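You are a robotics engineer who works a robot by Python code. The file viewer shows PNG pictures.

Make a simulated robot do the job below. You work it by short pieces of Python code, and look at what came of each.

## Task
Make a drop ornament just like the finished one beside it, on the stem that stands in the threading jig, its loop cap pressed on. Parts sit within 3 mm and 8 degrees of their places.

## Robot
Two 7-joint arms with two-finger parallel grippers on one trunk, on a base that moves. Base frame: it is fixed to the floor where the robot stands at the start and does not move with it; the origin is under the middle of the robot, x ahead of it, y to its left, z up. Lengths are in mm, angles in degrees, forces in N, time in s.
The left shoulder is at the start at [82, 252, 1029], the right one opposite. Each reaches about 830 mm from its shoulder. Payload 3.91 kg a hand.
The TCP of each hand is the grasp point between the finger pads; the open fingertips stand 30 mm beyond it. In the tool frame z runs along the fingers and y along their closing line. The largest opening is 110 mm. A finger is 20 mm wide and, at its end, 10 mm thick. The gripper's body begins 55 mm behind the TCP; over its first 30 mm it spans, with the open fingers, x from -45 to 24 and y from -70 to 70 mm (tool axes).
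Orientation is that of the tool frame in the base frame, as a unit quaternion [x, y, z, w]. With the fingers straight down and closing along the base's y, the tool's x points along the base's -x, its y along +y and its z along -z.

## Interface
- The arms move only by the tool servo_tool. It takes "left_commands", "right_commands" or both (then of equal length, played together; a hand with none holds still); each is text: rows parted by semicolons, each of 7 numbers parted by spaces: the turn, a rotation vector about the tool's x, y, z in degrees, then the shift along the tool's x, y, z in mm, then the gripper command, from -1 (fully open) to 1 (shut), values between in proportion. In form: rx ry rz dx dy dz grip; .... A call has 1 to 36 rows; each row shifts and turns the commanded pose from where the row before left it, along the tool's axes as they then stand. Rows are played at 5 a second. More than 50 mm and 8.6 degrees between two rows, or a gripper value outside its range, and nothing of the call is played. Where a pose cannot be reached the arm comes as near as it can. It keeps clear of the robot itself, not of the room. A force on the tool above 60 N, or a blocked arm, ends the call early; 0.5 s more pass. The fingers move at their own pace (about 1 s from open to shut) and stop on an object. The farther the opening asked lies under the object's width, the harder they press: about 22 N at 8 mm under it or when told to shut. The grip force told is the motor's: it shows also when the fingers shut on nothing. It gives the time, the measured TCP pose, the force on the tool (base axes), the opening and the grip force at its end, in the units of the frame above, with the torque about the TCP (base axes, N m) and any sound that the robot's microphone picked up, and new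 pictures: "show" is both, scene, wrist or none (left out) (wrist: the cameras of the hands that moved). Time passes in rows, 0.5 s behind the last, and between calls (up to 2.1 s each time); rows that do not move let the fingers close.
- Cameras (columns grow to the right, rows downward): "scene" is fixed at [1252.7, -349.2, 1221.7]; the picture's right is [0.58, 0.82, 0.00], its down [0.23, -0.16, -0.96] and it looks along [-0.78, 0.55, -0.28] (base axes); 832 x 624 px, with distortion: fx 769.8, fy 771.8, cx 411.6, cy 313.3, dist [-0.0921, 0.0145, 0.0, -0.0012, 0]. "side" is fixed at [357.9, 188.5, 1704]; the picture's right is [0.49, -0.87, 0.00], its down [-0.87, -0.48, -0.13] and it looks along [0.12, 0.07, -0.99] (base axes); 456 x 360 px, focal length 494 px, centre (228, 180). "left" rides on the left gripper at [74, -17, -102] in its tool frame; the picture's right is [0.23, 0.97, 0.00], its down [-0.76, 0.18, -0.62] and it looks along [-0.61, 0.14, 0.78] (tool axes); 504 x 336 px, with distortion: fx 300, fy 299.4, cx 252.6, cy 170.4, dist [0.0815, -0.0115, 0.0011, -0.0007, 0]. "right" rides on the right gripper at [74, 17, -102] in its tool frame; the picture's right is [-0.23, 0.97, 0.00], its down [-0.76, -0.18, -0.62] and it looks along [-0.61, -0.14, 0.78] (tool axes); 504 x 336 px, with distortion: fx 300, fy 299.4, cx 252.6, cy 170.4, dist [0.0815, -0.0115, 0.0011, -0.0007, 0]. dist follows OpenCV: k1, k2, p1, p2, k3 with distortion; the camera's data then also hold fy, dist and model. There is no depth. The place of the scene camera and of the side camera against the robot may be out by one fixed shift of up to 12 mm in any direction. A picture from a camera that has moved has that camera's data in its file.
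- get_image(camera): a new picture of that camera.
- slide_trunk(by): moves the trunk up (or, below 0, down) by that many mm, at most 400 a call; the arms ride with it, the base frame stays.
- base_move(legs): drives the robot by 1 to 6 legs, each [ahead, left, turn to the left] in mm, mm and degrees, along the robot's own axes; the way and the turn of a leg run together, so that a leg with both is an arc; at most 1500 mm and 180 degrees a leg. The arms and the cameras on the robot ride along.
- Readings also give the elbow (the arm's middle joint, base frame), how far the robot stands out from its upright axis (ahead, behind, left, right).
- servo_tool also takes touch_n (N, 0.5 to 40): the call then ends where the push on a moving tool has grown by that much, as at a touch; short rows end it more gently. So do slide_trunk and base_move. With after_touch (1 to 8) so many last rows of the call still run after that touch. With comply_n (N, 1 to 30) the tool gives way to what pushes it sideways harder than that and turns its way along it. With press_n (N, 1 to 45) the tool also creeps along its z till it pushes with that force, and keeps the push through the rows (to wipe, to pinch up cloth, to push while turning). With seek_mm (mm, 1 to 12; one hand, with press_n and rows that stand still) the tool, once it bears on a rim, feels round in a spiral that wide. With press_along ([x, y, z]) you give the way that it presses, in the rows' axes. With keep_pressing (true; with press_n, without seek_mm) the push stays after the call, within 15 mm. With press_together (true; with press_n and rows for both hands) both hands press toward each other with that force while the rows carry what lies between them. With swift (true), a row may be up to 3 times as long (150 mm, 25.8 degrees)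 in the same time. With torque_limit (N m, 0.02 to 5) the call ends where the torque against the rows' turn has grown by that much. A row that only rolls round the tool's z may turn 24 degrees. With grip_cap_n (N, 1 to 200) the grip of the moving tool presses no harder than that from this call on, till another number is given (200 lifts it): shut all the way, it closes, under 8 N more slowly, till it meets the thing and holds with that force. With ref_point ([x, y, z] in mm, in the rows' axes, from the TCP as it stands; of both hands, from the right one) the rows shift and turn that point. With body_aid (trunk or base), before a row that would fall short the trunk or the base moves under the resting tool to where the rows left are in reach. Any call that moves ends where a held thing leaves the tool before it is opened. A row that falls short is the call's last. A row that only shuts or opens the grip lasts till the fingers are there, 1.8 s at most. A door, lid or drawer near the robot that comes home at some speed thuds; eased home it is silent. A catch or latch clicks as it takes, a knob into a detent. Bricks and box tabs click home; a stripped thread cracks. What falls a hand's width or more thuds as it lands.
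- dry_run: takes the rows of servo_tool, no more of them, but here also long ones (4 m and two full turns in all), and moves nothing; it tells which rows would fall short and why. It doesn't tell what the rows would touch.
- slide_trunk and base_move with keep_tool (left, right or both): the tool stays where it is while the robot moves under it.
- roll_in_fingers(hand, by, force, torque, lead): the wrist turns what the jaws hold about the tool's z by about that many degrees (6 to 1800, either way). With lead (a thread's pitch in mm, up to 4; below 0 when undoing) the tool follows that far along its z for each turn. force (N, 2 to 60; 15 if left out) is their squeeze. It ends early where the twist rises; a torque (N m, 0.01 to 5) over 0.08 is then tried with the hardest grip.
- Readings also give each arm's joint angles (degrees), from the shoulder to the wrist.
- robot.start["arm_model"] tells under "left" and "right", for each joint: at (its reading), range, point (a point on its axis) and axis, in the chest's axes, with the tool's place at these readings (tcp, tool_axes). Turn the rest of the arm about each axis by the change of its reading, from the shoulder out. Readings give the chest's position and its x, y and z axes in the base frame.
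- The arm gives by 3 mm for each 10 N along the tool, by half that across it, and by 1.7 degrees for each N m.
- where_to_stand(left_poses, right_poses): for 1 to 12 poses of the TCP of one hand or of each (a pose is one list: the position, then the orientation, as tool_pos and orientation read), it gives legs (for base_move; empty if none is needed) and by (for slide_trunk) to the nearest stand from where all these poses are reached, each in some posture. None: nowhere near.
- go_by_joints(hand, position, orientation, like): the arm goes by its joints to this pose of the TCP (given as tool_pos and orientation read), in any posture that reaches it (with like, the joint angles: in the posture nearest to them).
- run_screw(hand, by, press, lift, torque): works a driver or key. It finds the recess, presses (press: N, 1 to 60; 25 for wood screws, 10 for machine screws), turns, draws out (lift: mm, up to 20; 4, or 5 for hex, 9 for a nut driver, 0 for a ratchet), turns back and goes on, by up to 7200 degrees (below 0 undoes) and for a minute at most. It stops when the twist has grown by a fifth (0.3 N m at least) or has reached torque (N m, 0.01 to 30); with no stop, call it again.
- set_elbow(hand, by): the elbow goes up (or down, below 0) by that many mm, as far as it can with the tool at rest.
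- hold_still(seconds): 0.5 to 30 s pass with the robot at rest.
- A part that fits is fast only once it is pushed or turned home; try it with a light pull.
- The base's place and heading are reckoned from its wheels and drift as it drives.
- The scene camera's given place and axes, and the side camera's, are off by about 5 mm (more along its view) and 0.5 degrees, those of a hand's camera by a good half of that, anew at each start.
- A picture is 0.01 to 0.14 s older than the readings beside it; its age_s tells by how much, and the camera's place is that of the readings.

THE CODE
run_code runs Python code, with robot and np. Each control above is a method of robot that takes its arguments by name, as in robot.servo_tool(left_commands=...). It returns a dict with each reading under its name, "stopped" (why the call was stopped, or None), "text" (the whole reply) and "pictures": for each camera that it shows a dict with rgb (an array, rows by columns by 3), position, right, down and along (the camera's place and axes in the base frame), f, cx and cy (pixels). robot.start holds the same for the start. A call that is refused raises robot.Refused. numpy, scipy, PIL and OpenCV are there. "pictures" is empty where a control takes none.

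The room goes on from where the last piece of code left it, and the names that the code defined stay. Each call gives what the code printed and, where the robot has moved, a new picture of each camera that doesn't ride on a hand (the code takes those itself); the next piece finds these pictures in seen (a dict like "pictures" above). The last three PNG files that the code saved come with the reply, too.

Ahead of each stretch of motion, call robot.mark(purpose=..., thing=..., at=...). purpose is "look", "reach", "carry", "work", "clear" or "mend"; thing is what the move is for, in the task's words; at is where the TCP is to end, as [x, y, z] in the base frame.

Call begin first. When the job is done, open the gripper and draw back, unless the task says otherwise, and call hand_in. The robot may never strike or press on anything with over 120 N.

Request:
begin()

```text
The code runs in /workdir/runs/start0.
t: 0.0
left_tool_pos: [327.7, 501.6, 1013.6]
left_orientation: [0.0, 1.0, 0.0, 0.001]
left_wrist_force: [-0.1, 0.2, -0.1]
left_ft_torque: [0.01, -0.01, -0.01]
left_width: 110.2
left_gripper_force: 0.0
left_joint angles: [63.6, 123.5, -20.3, 116.0, 121.6, -88.6, 11.2]
left_elbow: [19.0, 536.8, 1195.2]
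right_tool_pos: [429.8, 40.5, 1024.0]
right_orientation: [0.0, 1.0, 0.0, 0.0]
right_wrist_force: [-0.2, 0.2, -0.1]
right_ft_torque: [0.01, -0.02, -0.04]
right_width: 109.8
right_gripper_force: 0.0
right_joint angles: [130.8, 2.0, -64.7, 91.3, 97.8, -115.2, 92.5]
right_elbow: [412.1, -238.0, 1081.3]
trunk travel left (down, up): [-289.0, 225.0]
robot x, y, heading: [-2.8, -1.2, -0.2]
stands out: [491.0, 317.0, 608.0, 319.0]
chest position: [66.3, -0.2, 1040.6]
chest axes: [[0.8273, 0.0, -0.5617], [0.0, 1.0, 0.0], [0.5617, 0.0, 0.8273]]
at 0 s; pictures: scene, side
```

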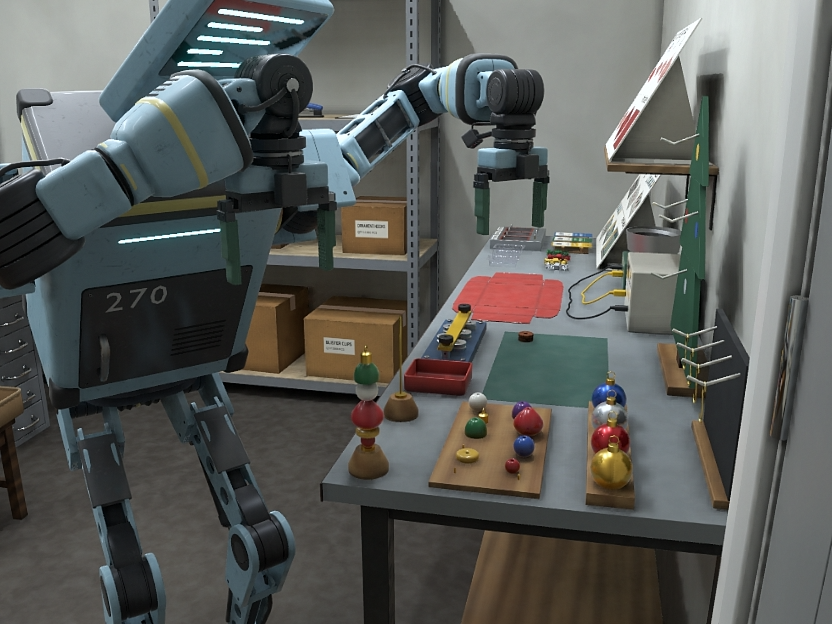

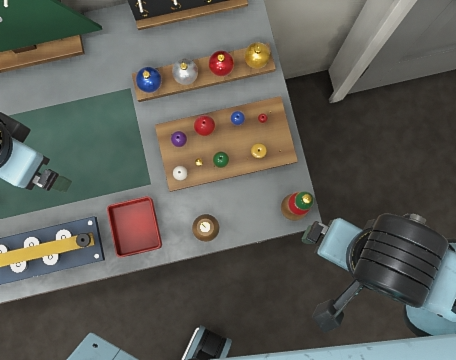

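```python
import cv2, json
from PIL import Image
from scipy.spatial.transform import Rotation as Rot
print(robot.start.keys())
print(robot.start['arm_model'])
P={}
for c in ['scene','side','left','right']:
    r=robot.get_image(camera=c)
    p=r['pictures'][c]; P[c]=p
    print(c,{k:v for k,v in p.items() if k!='rgb'})
def crop(p,box,s,name):
    im=Image.fromarray(np.asarray(p['rgb'] if isinstance(p,dict) else p).astype(np.uint8)).crop(box)
    im=im.resize((int(im.width*s),int(im.height*s)),Image.BICUBIC); im.save(name)
crop(P['scene'],(330,330,570,510),5,'a.png')
crop(P['side'],(150,90,330,250),6,'b.png')
Image.fromarray(np.hstack([P['left']['rgb'],P['right']['rgb']])).resize((2016,672),Image.BICUBIC).save('c.png')
```

```text
dict_keys(['stopped', 'text', 't', 'left_tool_pos', 'left_orientation', 'left_wrist_force', 'left_ft_torque', 'left_width', 'left_gripper_force', 'left_joint angles', 'left_elbow', 'right_tool_pos', 'right_orientation', 'right_wrist_force', 'right_ft_torque', 'right_width', 'right_gripper_force', 'right_joint angles', 'right_elbow', 'trunk travel left (down, up)', 'robot x, y, heading', 'stands out', 'chest position', 'chest axes', 'pictures', 'arm_model'])
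{'left': {'at': [63.63, 123.48, -20.32, 116.04, 121.55, -88.62, 11.24], 'range': [[-66.0, 170.0], [-23.0, 147.0], [-147.0, 147.0], [2.0, 144.0], [-164.0, 164.0], [-115.0, 115.0], [-172.0, 172.0]], 'point': [[20.0, 182.0, 0.0], [20.0, 252.0, 0.0], [-29.3, 335.3, 24.5], [-124.2, 535.3, 102.9], [-47.6, 541.3, 171.1], [124.6, 500.7, 282.2], [155.6, 500.7, 236.8]], 'axis': [[0.0, -1.0, 0.0], [0.4442, 0.0, 0.896], [0.4942, -0.8341, -0.245], [0.5466, 0.5173, -0.6585], [-0.8243, 0.194, -0.5318], [-0.1604, -0.981, -0.1092], [-0.5626, 0.0, 0.8268]], 'slides': [False, False, False, False, False, False, False], 'tcp': [231.5, 500.7, 125.2], 'tool_axes': [[-0.8268, -0.0009, -0.5626], [-0.0007, 1.0, -0.0005], [0.5626, 0.0, -0.8268]]}, 'right': {'at': [130.76, 2.02, -64.75, 91.3, 97.84, -115.17, 92.53], 'range': [[-66.0, 170.0], [-23.0, 147.0], [-147.0, 147.0], [2.0, 144.0], [-164.0, 164.0], [-115.0, 115.0], [-172.0, 172.0]], 'point': [[20.0, -182.0, 0.0], [20.0, -252.0, 0.0], [95.6, -255.5, 65.1], [264.3, -236.6, 227.5], [260.1, -148.1, 279.6], [203.4, 40.8, 348.3], [234.4, 40.8, 302.8]], 'axis': [[0.0, -1.0, 0.0], [0.6529, 0.0, -0.7575], [0.757, -0.0352, 0.6525], [-0.6019, -0.4263, 0.6753], [-0.2715, 0.9045, 0.329], [0.8261, 0.0436, 0.5618], [0.5624, -0.0006, -0.8269]], 'slides': [False, False, False, False, False, False, False], 'tcp': [310.3, 40.7, 191.2], 'tool_axes': [[-0.8269, 0.0005, -0.5624], [0.0007, 1.0, -0.0002], [0.5624, -0.0006, -0.8269]]}}
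scene {'position': array([1252.7, -349.2, 1221.7]), 'right': array([0.5767, 0.817 , 0.    ]), 'down': array([ 0.2328, -0.1643, -0.9585]), 'along': array([-0.7831,  0.5528, -0.285 ]), 'f': 769.8, 'cx': 411.6, 'cy': 313.3, 'fy': 771.8, 'dist': array([-0.0921,  0.0145,  0.    , -0.0012,  0.    ]), 'model': 'radial', 'age_s': 0.107}
side {'position': array([ 357.9,  188.5, 1704. ]), 'right': array([ 0.4854, -0.8743,  0.    ]), 'down': array([-0.8663, -0.4809, -0.1349]), 'along': array([ 0.1179,  0.0655, -0.9909]), 'f': 494.5, 'cx': 228.0, 'cy': 180.0, 'age_s': 0.116}
left {'position': array([ 253.9,  482.8, 1115.8]), 'right': array([-2.282e-01,  9.736e-01,  4.000e-04]), 'down': array([0.7608, 0.1781, 0.6241]), 'along': array([ 0.6075,  0.1427, -0.7815]), 'f': 300.0, 'cx': 252.6, 'cy': 170.4, 'fy': 299.4, 'dist': array([ 0.0815, -0.0115,  0.0011, -0.0007,  0.    ]), 'model': 'radial', 'age_s': 0.016}
right {'position': array([ 356.7,   58. , 1127.9]), 'right': array([2.287e-01, 9.735e-01, 2.000e-04]), 'down': array([ 0.7593, -0.1785,  0.6258]), 'along': array([ 0.6092, -0.1429, -0.78  ]), 'f': 300.0, 'cx': 252.6, 'cy': 170.4, 'fy': 299.4, 'dist': array([ 0.0815, -0.0115,  0.0011, -0.0007,  0.    ]), 'model': 'radial', 'age_s': 0.024}
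at 0 s; pictures: a.png, b.png
```

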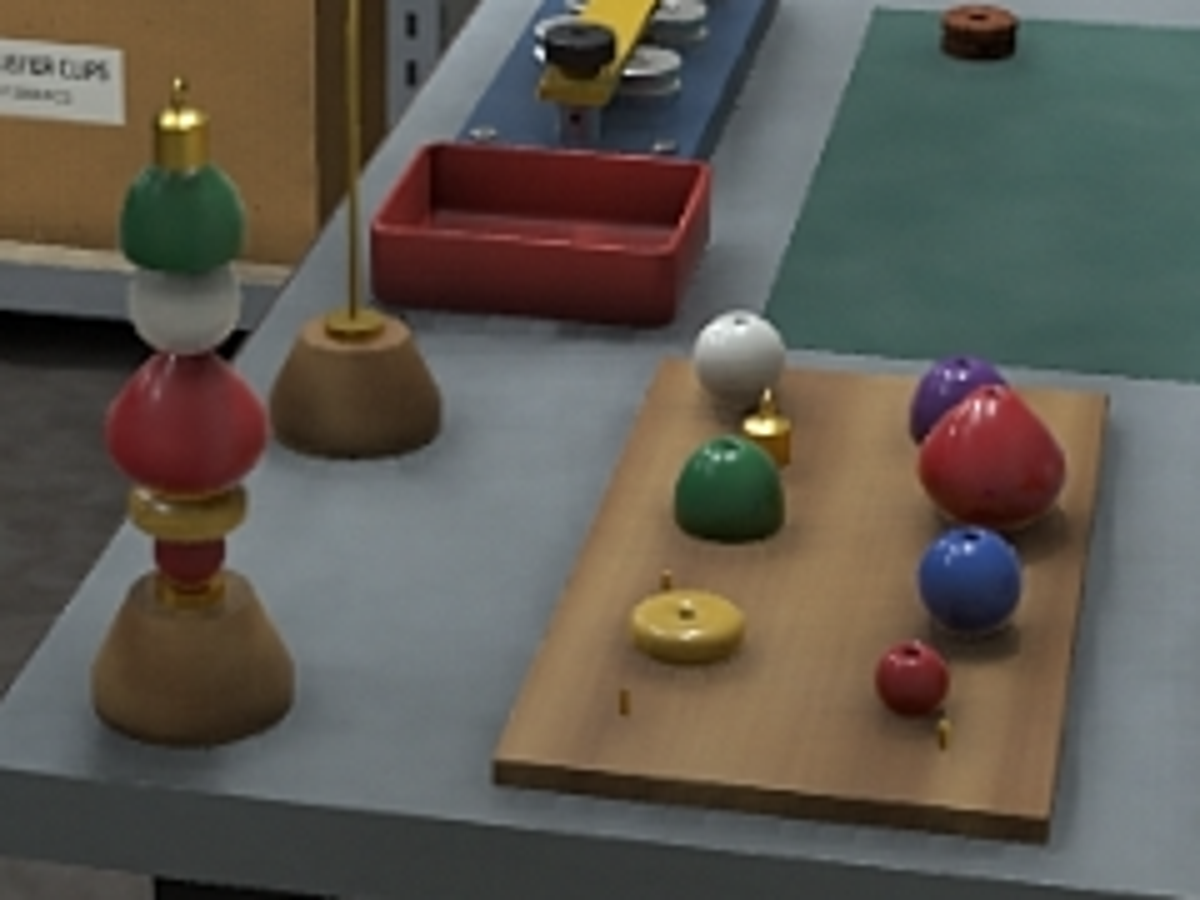

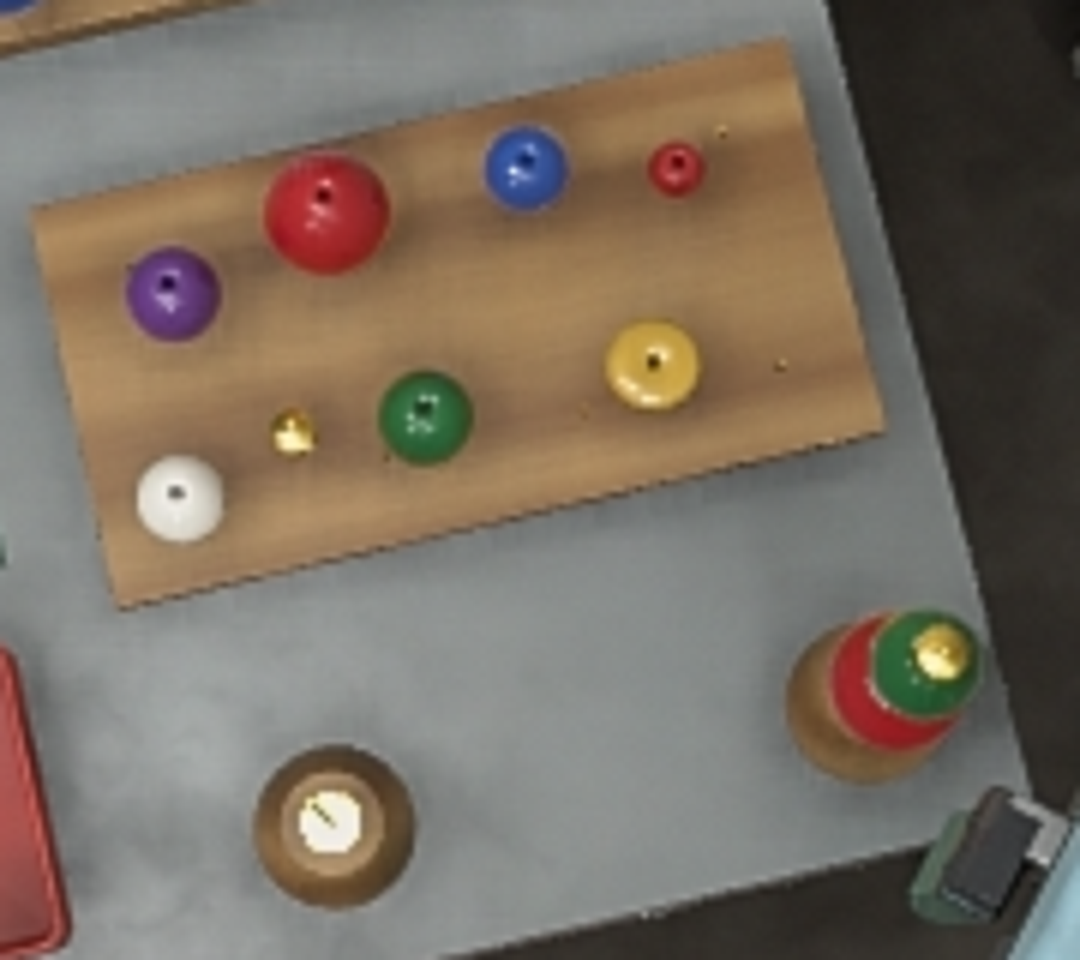

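View /workdir/runs/start0/c.png

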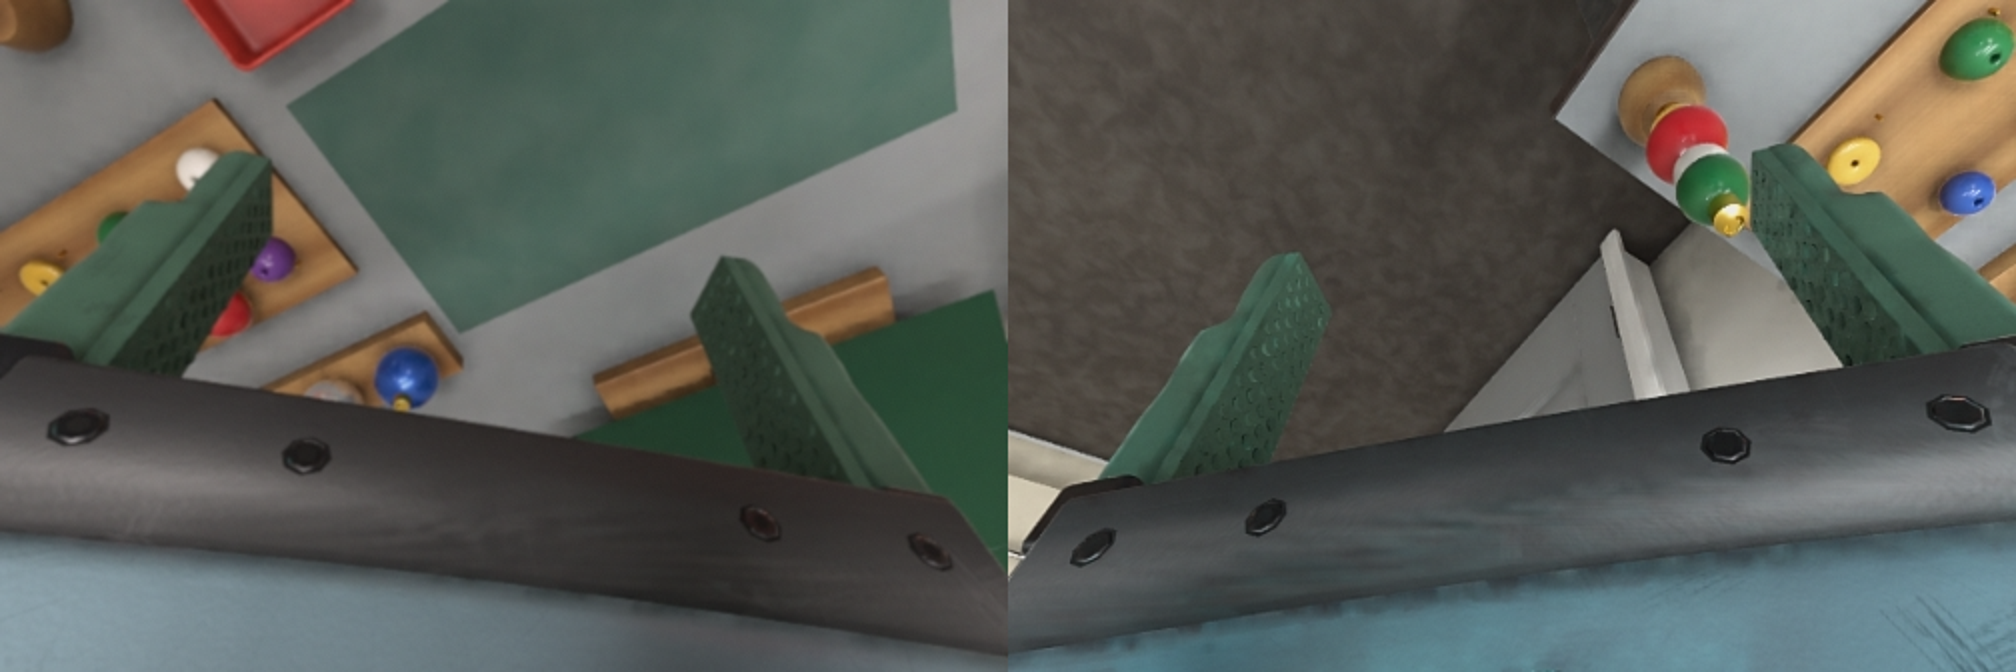

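```python
def KD(p):
    K=np.array([[p['f'],0,p['cx']],[0,p.get('fy',p['f']),p['cy']],[0,0,1.]]); D=np.array(p.get('dist',np.zeros(5)),float); return K,D
def RC(p):
    M=np.array([p['right'],p['down'],p['along']],float); u,s,vt=np.linalg.svd(M); return u@vt
def ray(p,uv):
    K,D=KD(p); n=cv2.undistortPoints(np.array([[uv]],float),K,D)[0,0]
    d=RC(p).T@np.array([n[0],n[1],1]); return np.array(p['position'],float),d/np.linalg.norm(d)
def proj(p,X):
    K,D=KD(p); X=np.atleast_2d(np.array(X,float)); Xc=(X-p['position'])@RC(p).T
    return cv2.projectPoints(Xc,np.zeros(3),np.zeros(3),K,D)[0][:,0].squeeze()
def tri(*obs):
    A=np.zeros((3,3));b=np.zeros(3);rs=[]
    for p,uv in obs:
        o,d=ray(p,uv);M=np.eye(3)-np.outer(d,d);A+=M;b+=M@o;rs.append((o,M))
    X=np.linalg.solve(A,b); return X.round(1),[round(float(np.linalg.norm(M@(X-o))),1) for o,M in rs]
def onz(p,uv,z):
    o,d=ray(p,uv); return o+d*(z-o[2])/d[2]
sa=lambda x,y:(330+x/5-.5,330+y/5-.5)
sb=lambda x,y:(150+x/6-.5,90+y/6-.5)
pts={'white':((739,357),(180,499)),'whitehole':((740,320),(177,492)),'greenhole':((729,445),(424,407)),'yellowhole':((686,611),(653,361)),'sred':((912,679),(677,168)),'sredhole':((912,651),(677,162)),'blue':((970,579),(526,168)),'drophole':((993,392),(323,194)),'cap':((767,428),(294,432)),'jigdisc':((355,322),(330,822)),'samplecap':((181,118),(941,652)),
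'b1':((497,762),(886,429)),'b2':((1050,820),(787,37)),'b3':((1108,396),(31,209)),'b4':((665,360),(119,607))}
for k,(a,b) in pts.items(): print(k,tri((P['scene'],sa(*a)),(P['side'],sb(*b))))
crop(P['scene'],(335,305,435,490),6,'a.png')
crop(P['right'],(270,0,504,150),5,'b.png')
crop(P['scene'],(450,380,560,490),9,'c.png')
```

```text
white (array([438.7, 341.3, 768.8]), [3.6, 3.6])
whitehole (array([439.1, 341.1, 780.9]), [3.5, 3.5])
greenhole (array([500.8, 286.3, 777.6]), [3.0, 3.0])
yellowhole (array([551.7, 230.3, 764. ]), [2.7, 2.7])
sred (array([612.3, 254.3, 762.6]), [3.0, 3.0])
sredhole (array([611.8, 254.5, 770.2]), [2.8, 2.8])
blue (array([587.2, 296.9, 768. ]), [3.2, 3.2])
drophole (array([542.7, 345.8, 793. ]), [3.1, 3.1])
cap (array([475.8, 320.8, 764.5]), [3.7, 3.7])
jigdisc (array([372. , 248.2, 780.2]), [3.3, 3.3])
samplecap (array([489.7, 117.6, 905.4]), [2.2, 2.2])
b1 (array([571.1, 154.2, 753.1]), [3.2, 3.2])
b2 (array([672. , 244.6, 753.1]), [3.4, 3.4])
b3 (array([500.3, 434.7, 753.8]), [4.1, 4.1])
b4 (array([400.1, 343.7, 753.8]), [4.1, 4.1])
at 0 s; pictures: a.png, b.png, c.png
```

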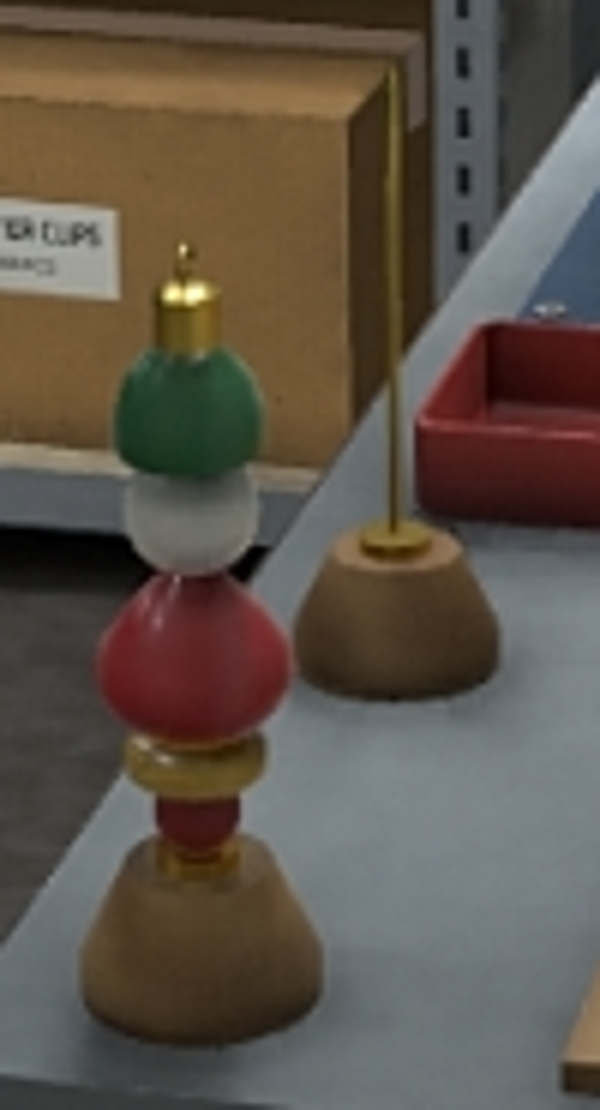

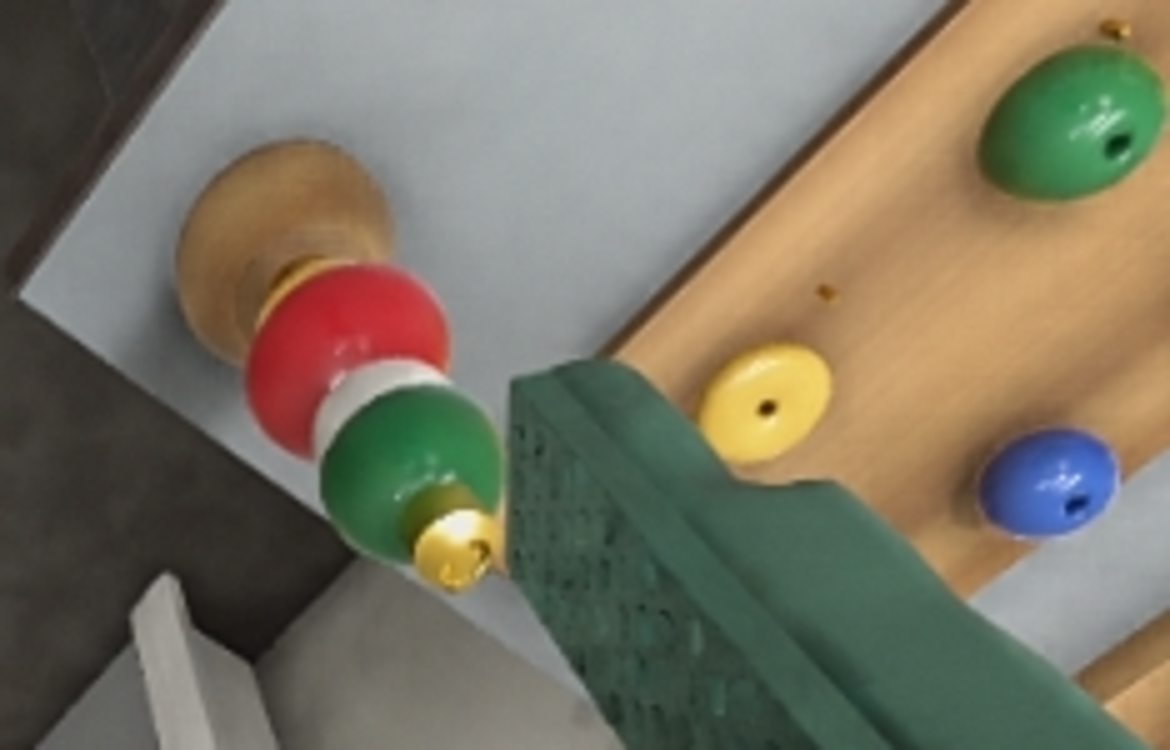

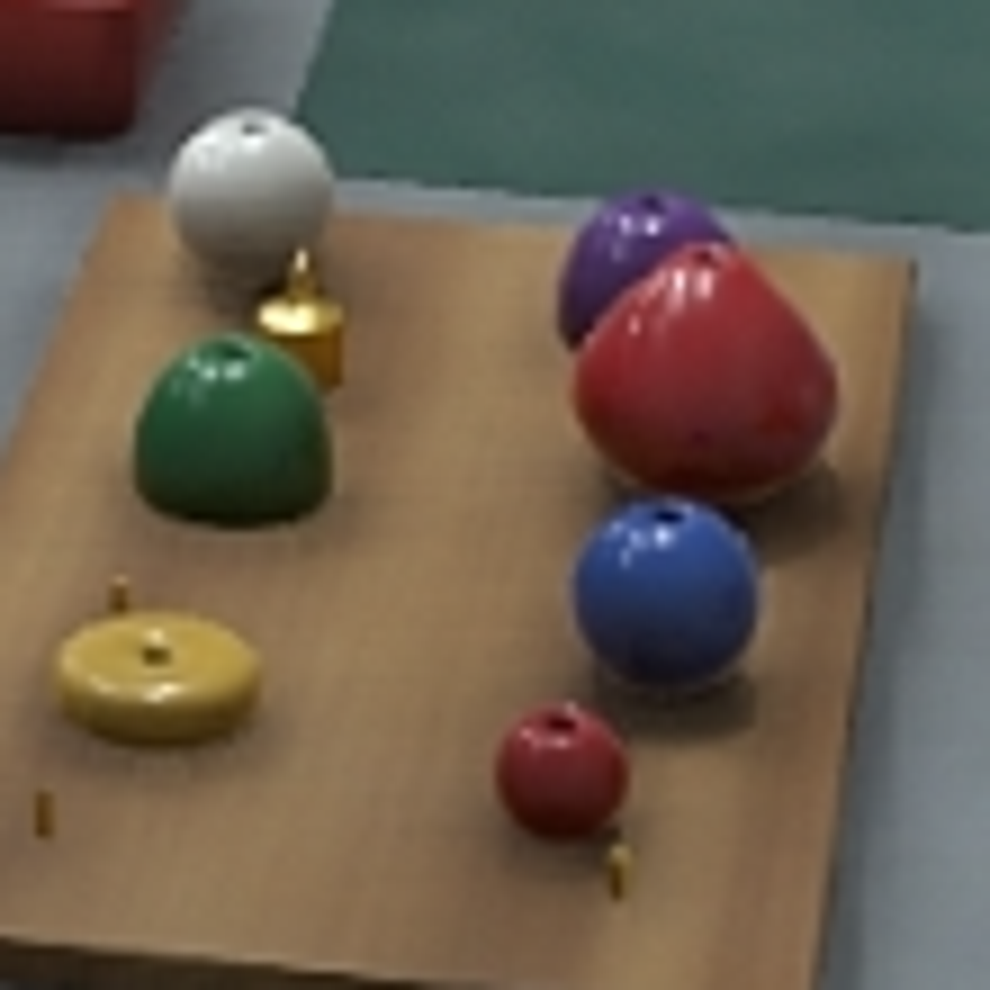

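```python
from scipy.spatial.transform import Slerp
def ori(psi,tau):
    p,t=np.radians([psi,tau]); z=np.array([np.sin(t)*np.cos(p),np.sin(t)*np.sin(p),-np.cos(t)]); x=np.array([np.cos(t)*np.cos(p),np.cos(t)*np.sin(p),np.sin(t)])
    return np.column_stack([x,np.cross(z,x),z])
def pose(r,h='left'): return np.array(r[h+'_tool_pos'],float),Rot.from_quat(r[h+'_orientation']).as_matrix()
def mkrows(p,R,seq):
    out=[]
    for q,Q,g in seq:
        rv=Rot.from_matrix(R.T@Q).as_rotvec(degrees=True); d=R.T@(np.array(q)-p)
        out.append(' '.join('%.3f'%v for v in [*rv,*d,g])); p,R=np.array(q,float),Q
    return '; '.join(out)
G=lambda w:1-2*w/110
r=robot.get_image(camera='left'); print(r['text']); print(r['pictures']['left']['position'])
p0,R0=pose(robot.start)
for psi in [-48,-60,-70]:
    R=ori(psi,25)
    seq=[([590,280,860],R,0),([602,262,780],R,0),([590,262,900],R,0),([367,257,950],R,0),([367,257,810],R,0),([367,257,950],R,0),([435,350,785],R,0)]
    d=robot.dry_run(left_commands=mkrows(p0,R0,seq)); print(psi,d['text'])
# sample heights
sc=lambda x,y:(335+x/6-.5,305+y/6-.5)
def zat(p,uv,xy):
    o,d=ray(p,uv); t=np.dot(np.array(xy)-o[:2],d[:2])/np.dot(d[:2],d[:2]); return (o+t*d).round(1)
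for k,uv in dict(looptop=(186,240),captop=(187,292),capbot=(188,345),greenwide=(189,420),white=(191,510),dropwide=(194,668),yellow=(197,757),sred=(198,812),foot=(199,850)).items(): print(k,zat(P['scene'],sc(*uv),(489.7,117.6)))
print('tip',zat(P['scene'],sc(396,62),(372,248.2)),zat(P['scene'],sc(396,535),(372,248.2)))
ims=[robot.get_image(camera='scene')['pictures']['scene']['rgb'].astype(float) for i in range(8)]
S0=np.mean(ims,0); crop(np.clip(S0*1.4,0,255),(340,340,400,460),9,'a.png')
```

```text
taken
[ 253.9  482.8 1115.8]
-48 left hand would fall short: row 5, 6 (row 5: joint 4, 7 at its end (1 is at the shoulder); short by 128.0 mm and 0.0 degrees; another posture of the arm reaches the last pose; with body_aid the robot looks for a place from which the rows are in reach)
-60 left hand would fall short: row 5 (row 5: joint 2, 4, 7 at its end (1 is at the shoulder); short by 12.0 mm and 0.0 degrees; another posture of the arm reaches the last pose; with body_aid the robot looks for a place from which the rows are in reach)
-70 every row is in reach
looptop [490.9 119.5 916.5]
captop [490.9 119.5 905.3]
capbot [490.9 119.5 893.8]
greenwide [490.8 119.4 877.3]
white [490.9 119.5 857.4]
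dropwide [490.9 119.5 821.7]
yellow [491.  119.7 801.2]
sred [491.  119.7 788.4]
foot [491.  119.7 779.5]
tip [374.2 251.4 903.1] [373.9 250.9 780.8]
at 0 s; pictures: scene, side, a.png
```

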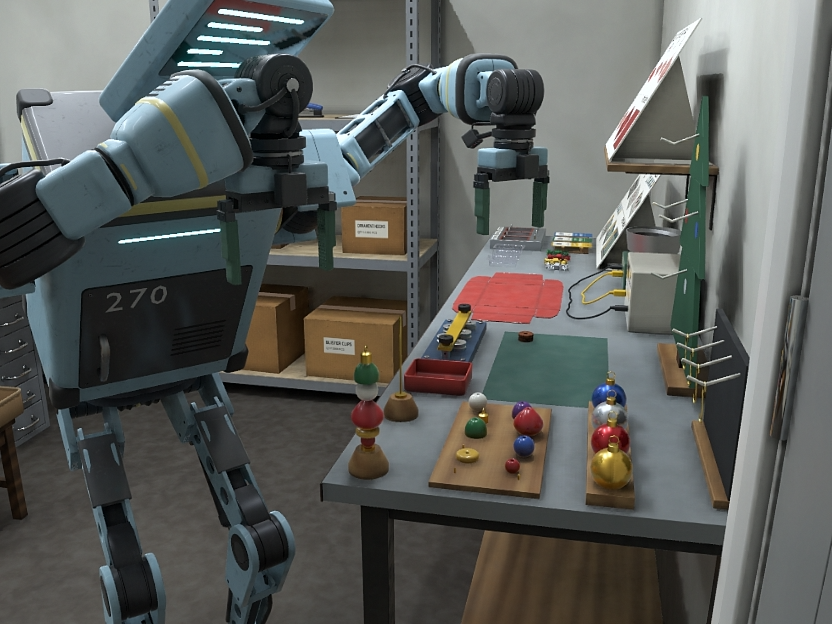

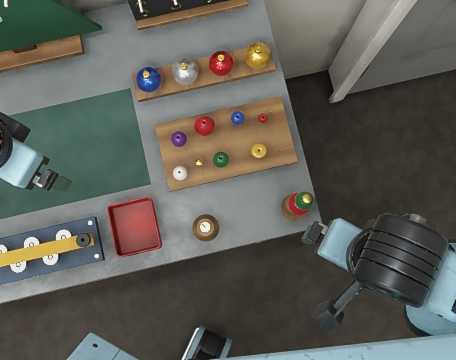

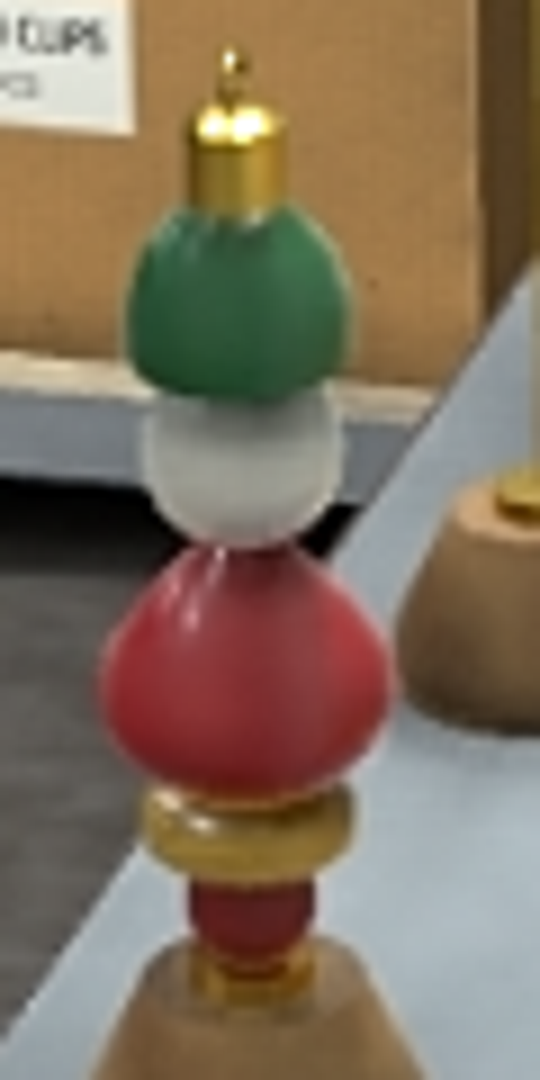

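```python
from scipy.optimize import least_squares, minimize
AM=robot.start['arm_model']['left']; rng_=np.array(AM['range'])
def fk(q,r=robot.start,allp=False):
    T=np.eye(4); ps=[]
    for i in range(7):
        a=np.array(AM['axis'][i]);a/=np.linalg.norm(a);pt=np.array(AM['point'][i]); ps.append((T@np.r_[pt,1])[:3])
        Rr=Rot.from_rotvec(a*np.radians(q[i]-AM['at'][i])).as_matrix(); M=np.eye(4);M[:3,:3]=Rr;M[:3,3]=pt-Rr@pt;T=T@M
    C=np.array(r['chest axes']).T;c=np.array(r['chest position'])
    p=C@(T@np.r_[AM['tcp'],1])[:3]+c; R=C@T[:3,:3]@np.array(AM['tool_axes']).T
    if allp: return [C@x+c for x in ps]
    return p,R
print(fk(AM['at']))
def ik(p,R,q0):
    def f(q):
        a,B=fk(q); m=np.minimum(q-rng_[:,0],rng_[:,1]-q)
        return np.r_[a-p,Rot.from_matrix(B.T@R).as_rotvec(degrees=True)*5,np.exp(-m/15)*0.5]
    s=least_squares(f,q0); return s.x
for psi in [-60,-70,-80,-90,-110]:
    R=ori(psi,25); q=np.array([70,60,-20,80,120,-70,130.]); print(psi)
    for p in [[602,262,780],[367,257,950],[367,257,810],[435,350,785]]:
        q=ik(np.array(p,float),R,q); print('  ',p,q.round(),np.minimum(q-rng_[:,0],rng_[:,1]-q).min().round(),fk(q,allp=True)[3].round())
```

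```text
(array([ 328.14479,  500.5    , 1014.14441]), array([[-1.00002406e+00, -8.59960000e-04,  1.02542000e-03],
       [-9.00000000e-04,  1.00000000e+00,  0.00000000e+00],
       [-1.02542000e-03, -2.04600000e-05, -1.00002406e+00]]))
-60
   [602, 262, 780] [ 131.   51. -113.   91.  105.  -49.  153.] 19.0 [ 315.  492. 1044.]
   [367, 257, 950] [ 157.   81. -102.  141.  108.  -74.  181.] -9.0 [ 154.  576. 1067.]
   [367, 257, 810] [  40.   45.    0.  143.   70. -105.  169.] 1.0 [138. 487. 798.]
   [435, 350, 785] [ 39.  66.  -4. 122.  82. -81. 152.] 20.0 [124. 556. 896.]
-70
   [602, 262, 780] [120.  51. -97.  87. 103. -60. 141.] 31.0 [ 314.  493. 1008.]
   [367, 257, 950] [146.  81. -92. 138. 112. -76. 169.] 3.0 [ 160.  576. 1059.]
   [367, 257, 810] [ 43.  57.  -6. 141.  79. -94. 163.] 3.0 [140. 528. 851.]
   [435, 350, 785] [105.  84. -82. 119.  98. -60. 141.] 25.0 [ 146.  579. 1011.]
-80
   [602, 262, 780] [115.  50. -89.  83. 104. -66. 129.] 43.0 [318. 486. 992.]
   [367, 257, 950] [138.  80. -84. 136. 115. -78. 158.] 8.0 [ 169.  574. 1053.]
   [367, 257, 810] [113.  81. -88. 138.  92. -62. 154.] 6.0 [ 162.  576. 1014.]
   [435, 350, 785] [103.  82. -80. 116. 102. -65. 129.] 28.0 [ 155.  577. 1007.]
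-90
   [602, 262, 780] [116.  47. -90.  79. 108. -71. 116.] 44.0 [327. 477. 993.]
   [367, 257, 950] [132.  78. -78. 133. 118. -81. 147.] 11.0 [ 179.  571. 1048.]
   [367, 257, 810] [112.  80. -87. 135.  97. -65. 142.] 9.0 [ 171.  574. 1012.]
   [435, 350, 785] [105.  80. -82. 114. 105. -69. 118.] 30.0 [ 166.  574. 1005.]
-110
   [602, 262, 780] [120.  42. -96.  70. 115. -78.  93.] 37.0 [ 348.  453. 1005.]
   [367, 257, 950] [132.  74. -80. 128. 123. -87. 127.] 16.0 [ 202.  563. 1051.]
   [367, 257, 810] [113.  75. -87. 130. 104. -72. 121.] 14.0 [ 194.  566. 1009.]
   [435, 350, 785] [114.  76. -91. 108. 109. -76.  98.] 36.0 [ 193.  567. 1010.]
at 0 s; pictures: none, as the robot has not moved
```

```python
RW=ori(132,0); q=np.array(AM['at'])
L=[[612,254,860],[612,254,786],[372,248,950],[372,248,850],[439,341,790],[543,346,790]]
for p in L:
    q=ik(np.array(p,float),RW,q); print('  ',p,q.round(),np.minimum(q-rng_[:,0],rng_[:,1]-q).min().round(),fk(q,allp=True)[3].round())
seq=[([400,370,980],RW,0),([612,254,860],RW,0),([612,254,786],RW,0),([612,254,840],RW,0),([480,250,945],RW,0),([372,248,950],RW,0),([372,248,850],RW,0),([372,248,950],RW,0),([543,346,860],RW,0),([543,346,790],RW,0)]
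print(robot.dry_run(left_commands=mkrows(p0,R0,seq))['text'])
# predicted views
CAMp=R0.T@(P['left']['position']-p0); CAMR=RC(P['left'])@R0
print(CAMp,CAMR)
def fake(p,R):
    d=dict(P['left']); M=CAMR@R.T; d.update(position=np.array(p)+R@CAMp,right=M[0],down=M[1],along=M[2]); return d
obj=dict(tip=[372,248,901],foot=[372,248,780],sred=[612,254,762],white=[439,341,768],cap=[476,321,764],green=[501,286,777],drop=[543,346,793],yel=[552,230,764])
for p,ps in [([370,420,990],155),([400,380,975],132),([450,340,940],132),([520,300,900],132),([612,254,840],132),([430,250,945],132),([372,248,945],132)]:
    f=fake(p,ori(ps,0)); print(p,{k:proj(f,v).round().tolist() for k,v in obj.items()})
print('start view',{k:proj(P['left'],v).round().tolist() for k,v in obj.items()})
print('start view R',{k:proj(P['right'],v).round().tolist() for k,v in obj.items()})
```

```text
[612, 254, 860] [-46. 142.  78.  80.  99. -85.  -7.] 5.0 [ 361.  432. 1070.]
   [612, 254, 786] [-51. 143.  73.  79.  96. -77.  -7.] 4.0 [ 366.  428. 1043.]
   [372, 248, 950] [-10. 122.  62. 133. 115. -84.  20.] 11.0 [ 231.  522. 1160.]
   [372, 248, 850] [-27. 120.  59. 137.  96. -76.  25.] 7.0 [ 257.  526. 1109.]
   [439, 341, 790] [-26. 115.  45. 120.  92. -69.   3.] 24.0 [ 234.  543. 1091.]
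   [543, 346, 790] [-38. 127.  57.  96.  99. -70. -10.] 20.0 [ 297.  503. 1080.]
every row is in reach
[  73.5954526   -18.8        -102.34739545] [[ 2.28211116e-01  9.73611308e-01 -8.41611883e-04]
 [-7.62076728e-01  1.78090029e-01 -6.22513455e-01]
 [-6.05936257e-01  1.42705863e-01  7.82608644e-01]]
[370, 420, 990] {'tip': [15.0, 127.0], 'foot': [89.0, 67.0], 'sred': [181.0, 212.0], 'white': [200.0, 105.0], 'cap': [194.0, 133.0], 'green': [173.0, 159.0], 'drop': [225.0, 184.0], 'yel': [151.0, 188.0]}
[400, 380, 975] {'tip': [79.0, 157.0], 'foot': [132.0, 88.0], 'sred': [265.0, 208.0], 'white': [245.0, 86.0], 'cap': [249.0, 119.0], 'green': [238.0, 154.0], 'drop': [299.0, 162.0], 'yel': [228.0, 191.0]}
[450, 340, 940] {'tip': [4.0, 92.0], 'foot': [102.0, 28.0], 'sred': [271.0, 192.0], 'white': [248.0, 29.0], 'cap': [253.0, 77.0], 'green': [239.0, 122.0], 'drop': [315.0, 130.0], 'yel': [227.0, 171.0]}
[520, 300, 900] {'tip': [-366.0, -198.0], 'foot': [1.0, -130.0], 'sred': [269.0, 160.0], 'white': [232.0, -113.0], 'cap': [243.0, -21.0], 'green': [223.0, 50.0], 'drop': [330.0, 58.0], 'yel': [211.0, 130.0]}
[612, 254, 840] {'tip': [-1771.0, -1513.0], 'foot': [1734.0, 2213.0], 'sred': [255.0, 86.0], 'white': [166.0, -473.0], 'cap': [174.0, -445.0], 'green': [144.0, -219.0], 'drop': [381.0, -237.0], 'yel': [154.0, 23.0]}
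[430, 250, 945] {'tip': [175.0, 13.0], 'foot': [207.0, -24.0], 'sred': [343.0, 168.0], 'white': [358.0, -24.0], 'cap': [351.0, 34.0], 'green': [329.0, 85.0], 'drop': [417.0, 92.0], 'yel': [301.0, 144.0]}
[372, 248, 945] {'tip': [255.0, 112.0], 'foot': [254.0, 44.0], 'sred': [364.0, 196.0], 'white': [386.0, 40.0], 'cap': [377.0, 85.0], 'green': [356.0, 129.0], 'drop': [437.0, 137.0], 'yel': [326.0, 176.0]}
start view {'tip': [-160.0, 33.0], 'foot': [-21.0, -1.0], 'sred': [48.0, 178.0], 'white': [100.0, 85.0], 'cap': [87.0, 107.0], 'green': [54.0, 124.0], 'drop': [103.0, 166.0], 'yel': [18.0, 142.0]}
start view R {'tip': [652.0, -177.0], 'foot': [495.0, -138.0], 'sred': [439.0, 118.0], 'white': [586.0, -70.0], 'cap': [539.0, -15.0], 'green': [498.0, 26.0], 'drop': [564.0, 56.0], 'yel': [426.0, 81.0]}
at 0 s; pictures: scene, side
```

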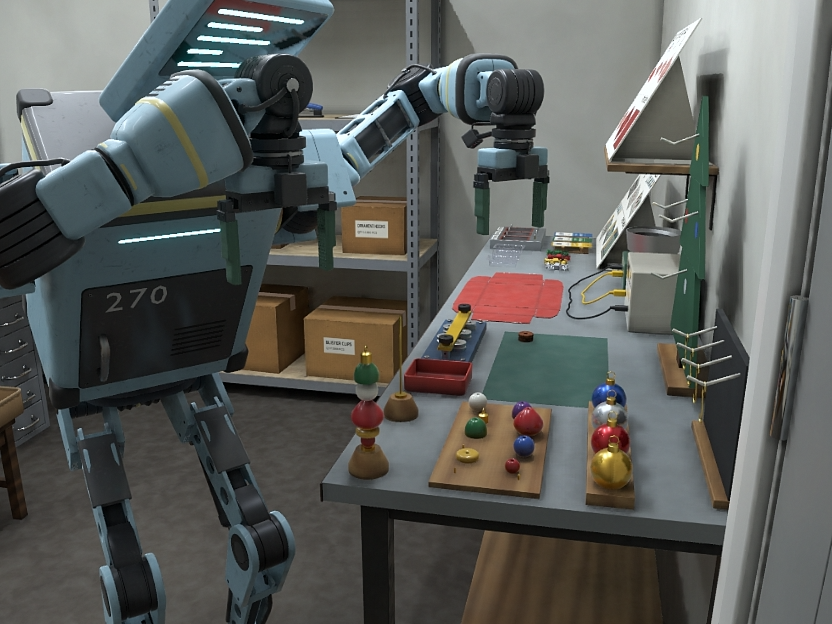

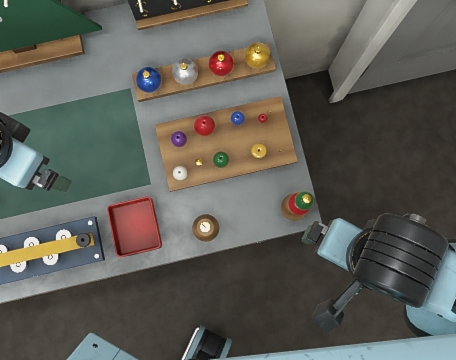

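```python
LOG=[]
cmd=dict(p=p0.copy(),R=R0.copy(),g=-1.)
def show(r):
    p,R=pose(r); print('t',r['t'],'stop',r['stopped'],'pos',p,'cmd',cmd['p'].round(1),'rot err',Rot.from_matrix(R@RW.T).as_rotvec(degrees=True).round(2),'F',r['left_wrist_force'],'T',r['left_ft_torque'],'w',r['left_width'],'gf',r['left_gripper_force'],'q',r['left_joint angles'],'base',r['robot x, y, heading'],'chest',r['chest position'])
def curve(pts,step=40,n=None):
    pts=np.array(pts,float)
    for _ in range(4):
        if len(pts)<3: break
        new=[pts[0]]
        for i in range(len(pts)-1):
            a,b=pts[i],pts[i+1]
            if i>0:new.append(.75*a+.25*b)
            if i<len(pts)-2:new.append(.25*a+.75*b)
        new.append(pts[-1]);pts=np.array(new)
    s=np.r_[0,np.cumsum(np.linalg.norm(np.diff(pts,axis=0),axis=1))]
    n=n or max(2,int(np.ceil(s[-1]*1.5/step)))
    u=np.arange(1,n+1)/n;u=3*u*u-2*u**3
    return np.column_stack([np.interp(u*s[-1],s,pts[:,k]) for k in range(3)]),u
def play(seq,**kw):
    r=robot.servo_tool(left_commands=mkrows(cmd['p'],cmd['R'],seq),**kw)
    cmd.update(p=np.array(seq[-1][0],float),R=seq[-1][1],g=seq[-1][2]); show(r); return r
def path(pts,R=None,g=None,step=40,n=None,start=None):
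    R=cmd['R'] if R is None else R; g=cmd['g'] if g is None else g
    c,u=curve([cmd['p'] if start is None else start]+list(pts),step,n); sl=Slerp([0,1],Rot.from_matrix([cmd['R'],R]))
    return [(c[i],sl(min(u[i],1)).as_matrix(),g) for i in range(len(c))]
def snap(r,name):
    e=dict(name=name,r=r,cmd=cmd['p'].copy())
    for c in ['left','scene','side']:
        ps=[robot.get_image(camera=c)['pictures'][c] for i in range(3)]
        e[c]=dict(ps[-1]); e[c]['rgb']=np.mean([x['rgb'] for x in ps],0)
    LOG.append(e); p,R=pose(r); print(len(LOG)-1,name,'cam in tool',(R.T@(e['left']['position']-p)).round(2),'rot',Rot.from_matrix(CAMR.T@RC(e['left'])@R).as_rotvec(degrees=True).round(2)); return e
robot.mark(purpose='reach',thing='small red bead',at=[612,254,786])
r=play(path([[425,372,955]],RW,G(36)))
print(r['text'])
e=snap(r,'way1'); crop(e['left'],(0,0,504,260),3,'a.png')
```

```text
Traceback (most recent call last):
  File "code6", line 34, in <module>
    r=play(path([[425,372,955]],RW,G(36)))
  File "code6", line 21, in play
    r=robot.servo_tool(left_commands=mkrows(cmd['p'],cmd['R'],seq),**kw)
Refused: row 3 steps farther than a row can; nothing moved
at 0 s; pictures: scene, side
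```

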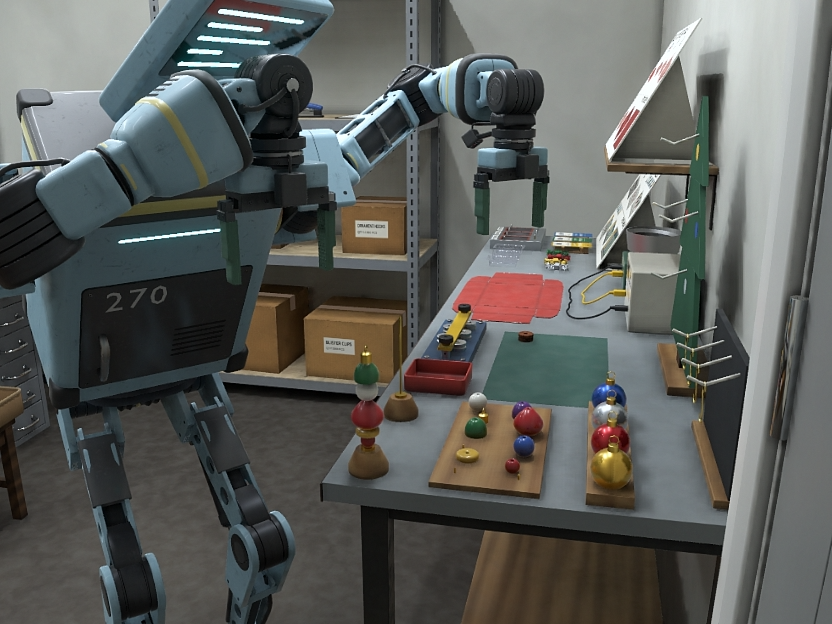

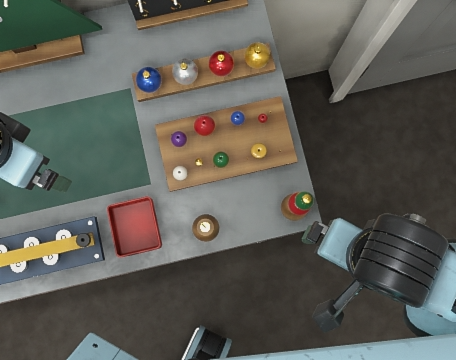

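```python
robot.mark(purpose='reach',thing='small red bead',at=[612,254,786])
r=play(path([[425,372,955]],RW,G(36),n=10))
print(r['text'])
e=snap(r,'way1'); crop(e['left'],(0,0,504,260),3,'a.png')
```

```text
t 2.5 stop None pos [424.2 371.2 955.3] cmd [425. 372. 955.] rot err [ 0.2   0.16 -0.31] F [0.5, 0.7, 0.2] T [0.0, 0.02, 0.02] w 36.1 gf 0.0 q [18.1, 123.9, 19.6, 118.3, 119.3, -75.9, -13.1] base [-2.8, -1.2, -0.2] chest [66.4, -0.3, 1040.5]
t: 2.5
left_tool_pos: [424.2, 371.2, 955.3]
left_orientation: [0.409, 0.912, 0.001, -0.002]
left_wrist_force: [0.5, 0.7, 0.2]
left_ft_torque: [0.0, 0.02, 0.02]
left_width: 36.1
left_gripper_force: 0.0
left_joint angles: [18.1, 123.9, 19.6, 118.3, 119.3, -75.9, -13.1]
left_elbow: [163.0, 519.0, 1206.2]
right_tool_pos: [429.8, 40.4, 1023.9]
right_orientation: [0.0, 1.0, 0.0, 0.0]
right_wrist_force: [0.8, -0.2, -0.2]
right_ft_torque: [-0.01, -0.02, 0.0]
right_width: 109.8
right_gripper_force: 0.2
right_joint angles: [130.8, 2.0, -64.8, 91.3, 97.8, -115.2, 92.5]
right_elbow: [412.1, -238.0, 1081.3]
left joints allow a turn about the tool's z of: [160.0, -200.0]
trunk travel left (down, up): [-289.0, 225.0]
robot x, y, heading: [-2.8, -1.2, -0.2]
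stands out: [491.0, 317.0, 604.0, 319.0]
chest position: [66.4, -0.3, 1040.5]
chest axes: [[0.8273, 0.0001, -0.5618], [0.0, 1.0, 0.0001], [0.5618, -0.0001, 0.8273]]
0 way1 cam in tool [  74.19  -18.41 -102.77] rot [-0.16  0.17  0.05]
at 2 s; pictures: scene, side, a.png
```

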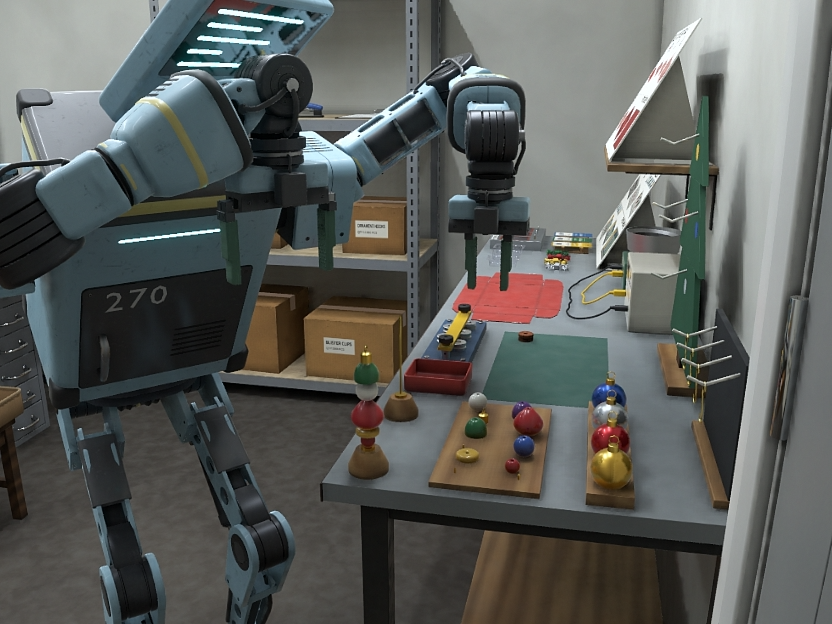

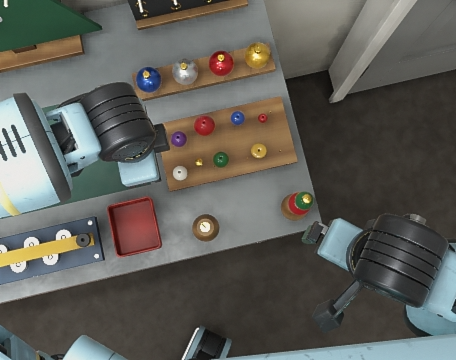

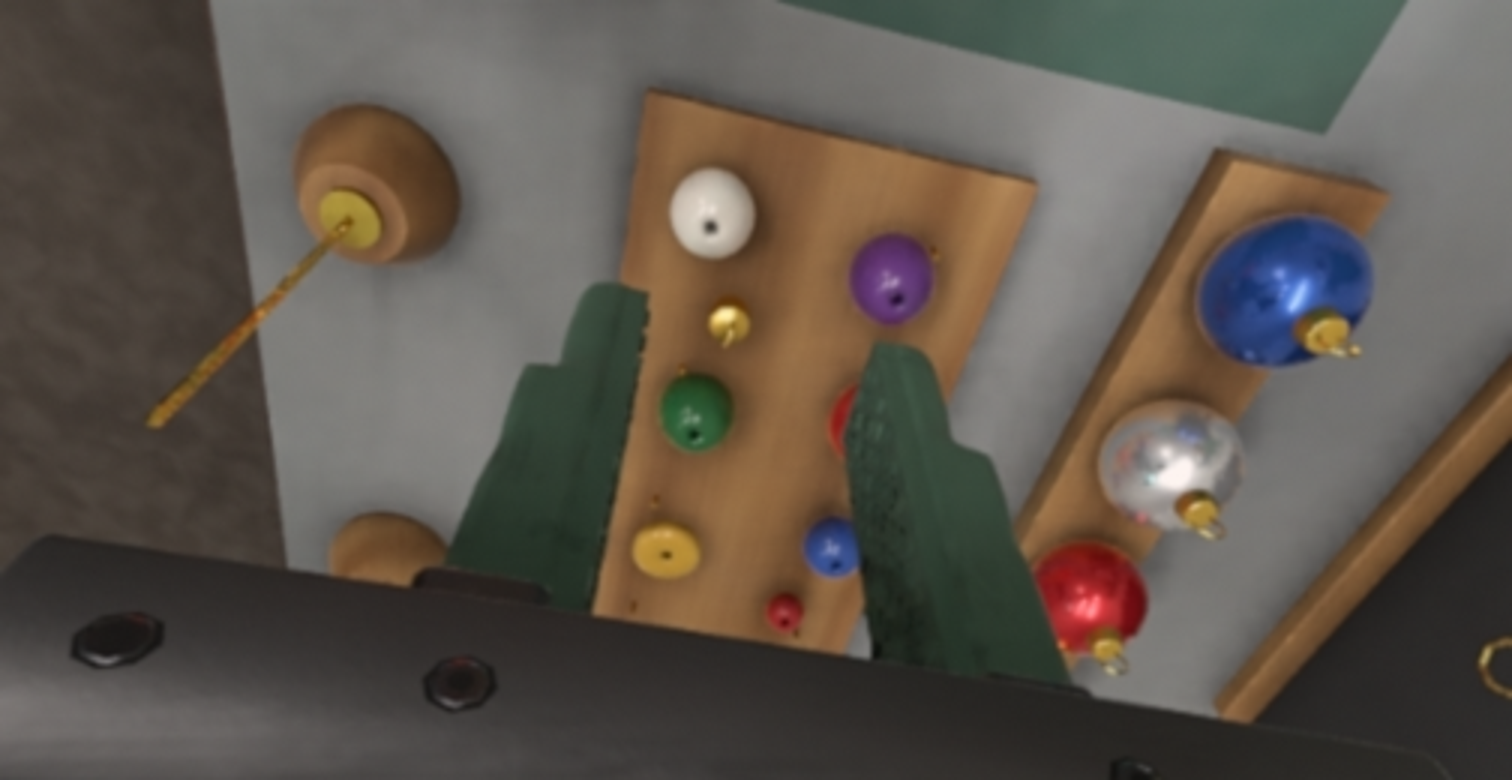

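```python
h3=lambda x,y:(x/3-.5,y/3-.5)
for k,uv in dict(whitehole=(710,227),greenhole=(693,434),yellowhole=(666,554),sredhole=(785,622),jigdisc=(350,221)).items():
    a,b=pts[k]; print(k,tri((LOG[0]['left'],h3(*uv)),(P['scene'],sa(*a))),tri((LOG[0]['left'],h3(*uv)),(P['scene'],sa(*a)),(P['side'],sb(*b))))
robot.mark(purpose='reach',thing='small red bead',at=[612,254,786])
r=play(path([[595,266,870],[609,256,825]],RW,G(36)))
e=snap(r,'over sred'); crop(e['left'],(0,0,504,260),3,'a.png')
```

```text
whitehole (array([440. , 342.1, 781.7]), [2.0, 2.0]) (array([439. , 340.8, 781. ]), [0.5, 3.7, 3.2])
greenhole (array([499.8, 288.5, 777.3]), [1.9, 1.9]) (array([500. , 286.7, 776.8]), [1.0, 3.3, 2.8])
yellowhole (array([549.4, 233.8, 762.6]), [1.5, 1.5]) (array([550.5, 231.2, 762.2]), [1.7, 3.1, 3.1])
sredhole (array([609.4, 256.9, 768.8]), [2.7, 2.7]) (array([610.5, 254.8, 768.6]), [2.3, 3.7, 2.4])
jigdisc (array([375. , 250.3, 780.9]), [0.1, 0.1]) (array([373.2, 248.5, 779.9]), [2.2, 2.5, 4.3])
t 4.9 stop None pos [608.4 254.8 825.5] cmd [609. 256. 825.] rot err [ 0.2   0.16 -0.16] F [-0.2, -0.1, -0.6] T [-0.02, 0.01, -0.01] w 36.1 gf 0.1 q [-40.3, 144.6, 61.9, 80.7, 106.2, -74.2, -8.3] base [-2.8, -1.2, -0.2] chest [65.8, 0.1, 1041.0]
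1 over sred cam in tool [  73.51  -17.25 -101.28] rot [-0.11  0.04 -0.05]
at 5 s; pictures: scene, side, a.png
```

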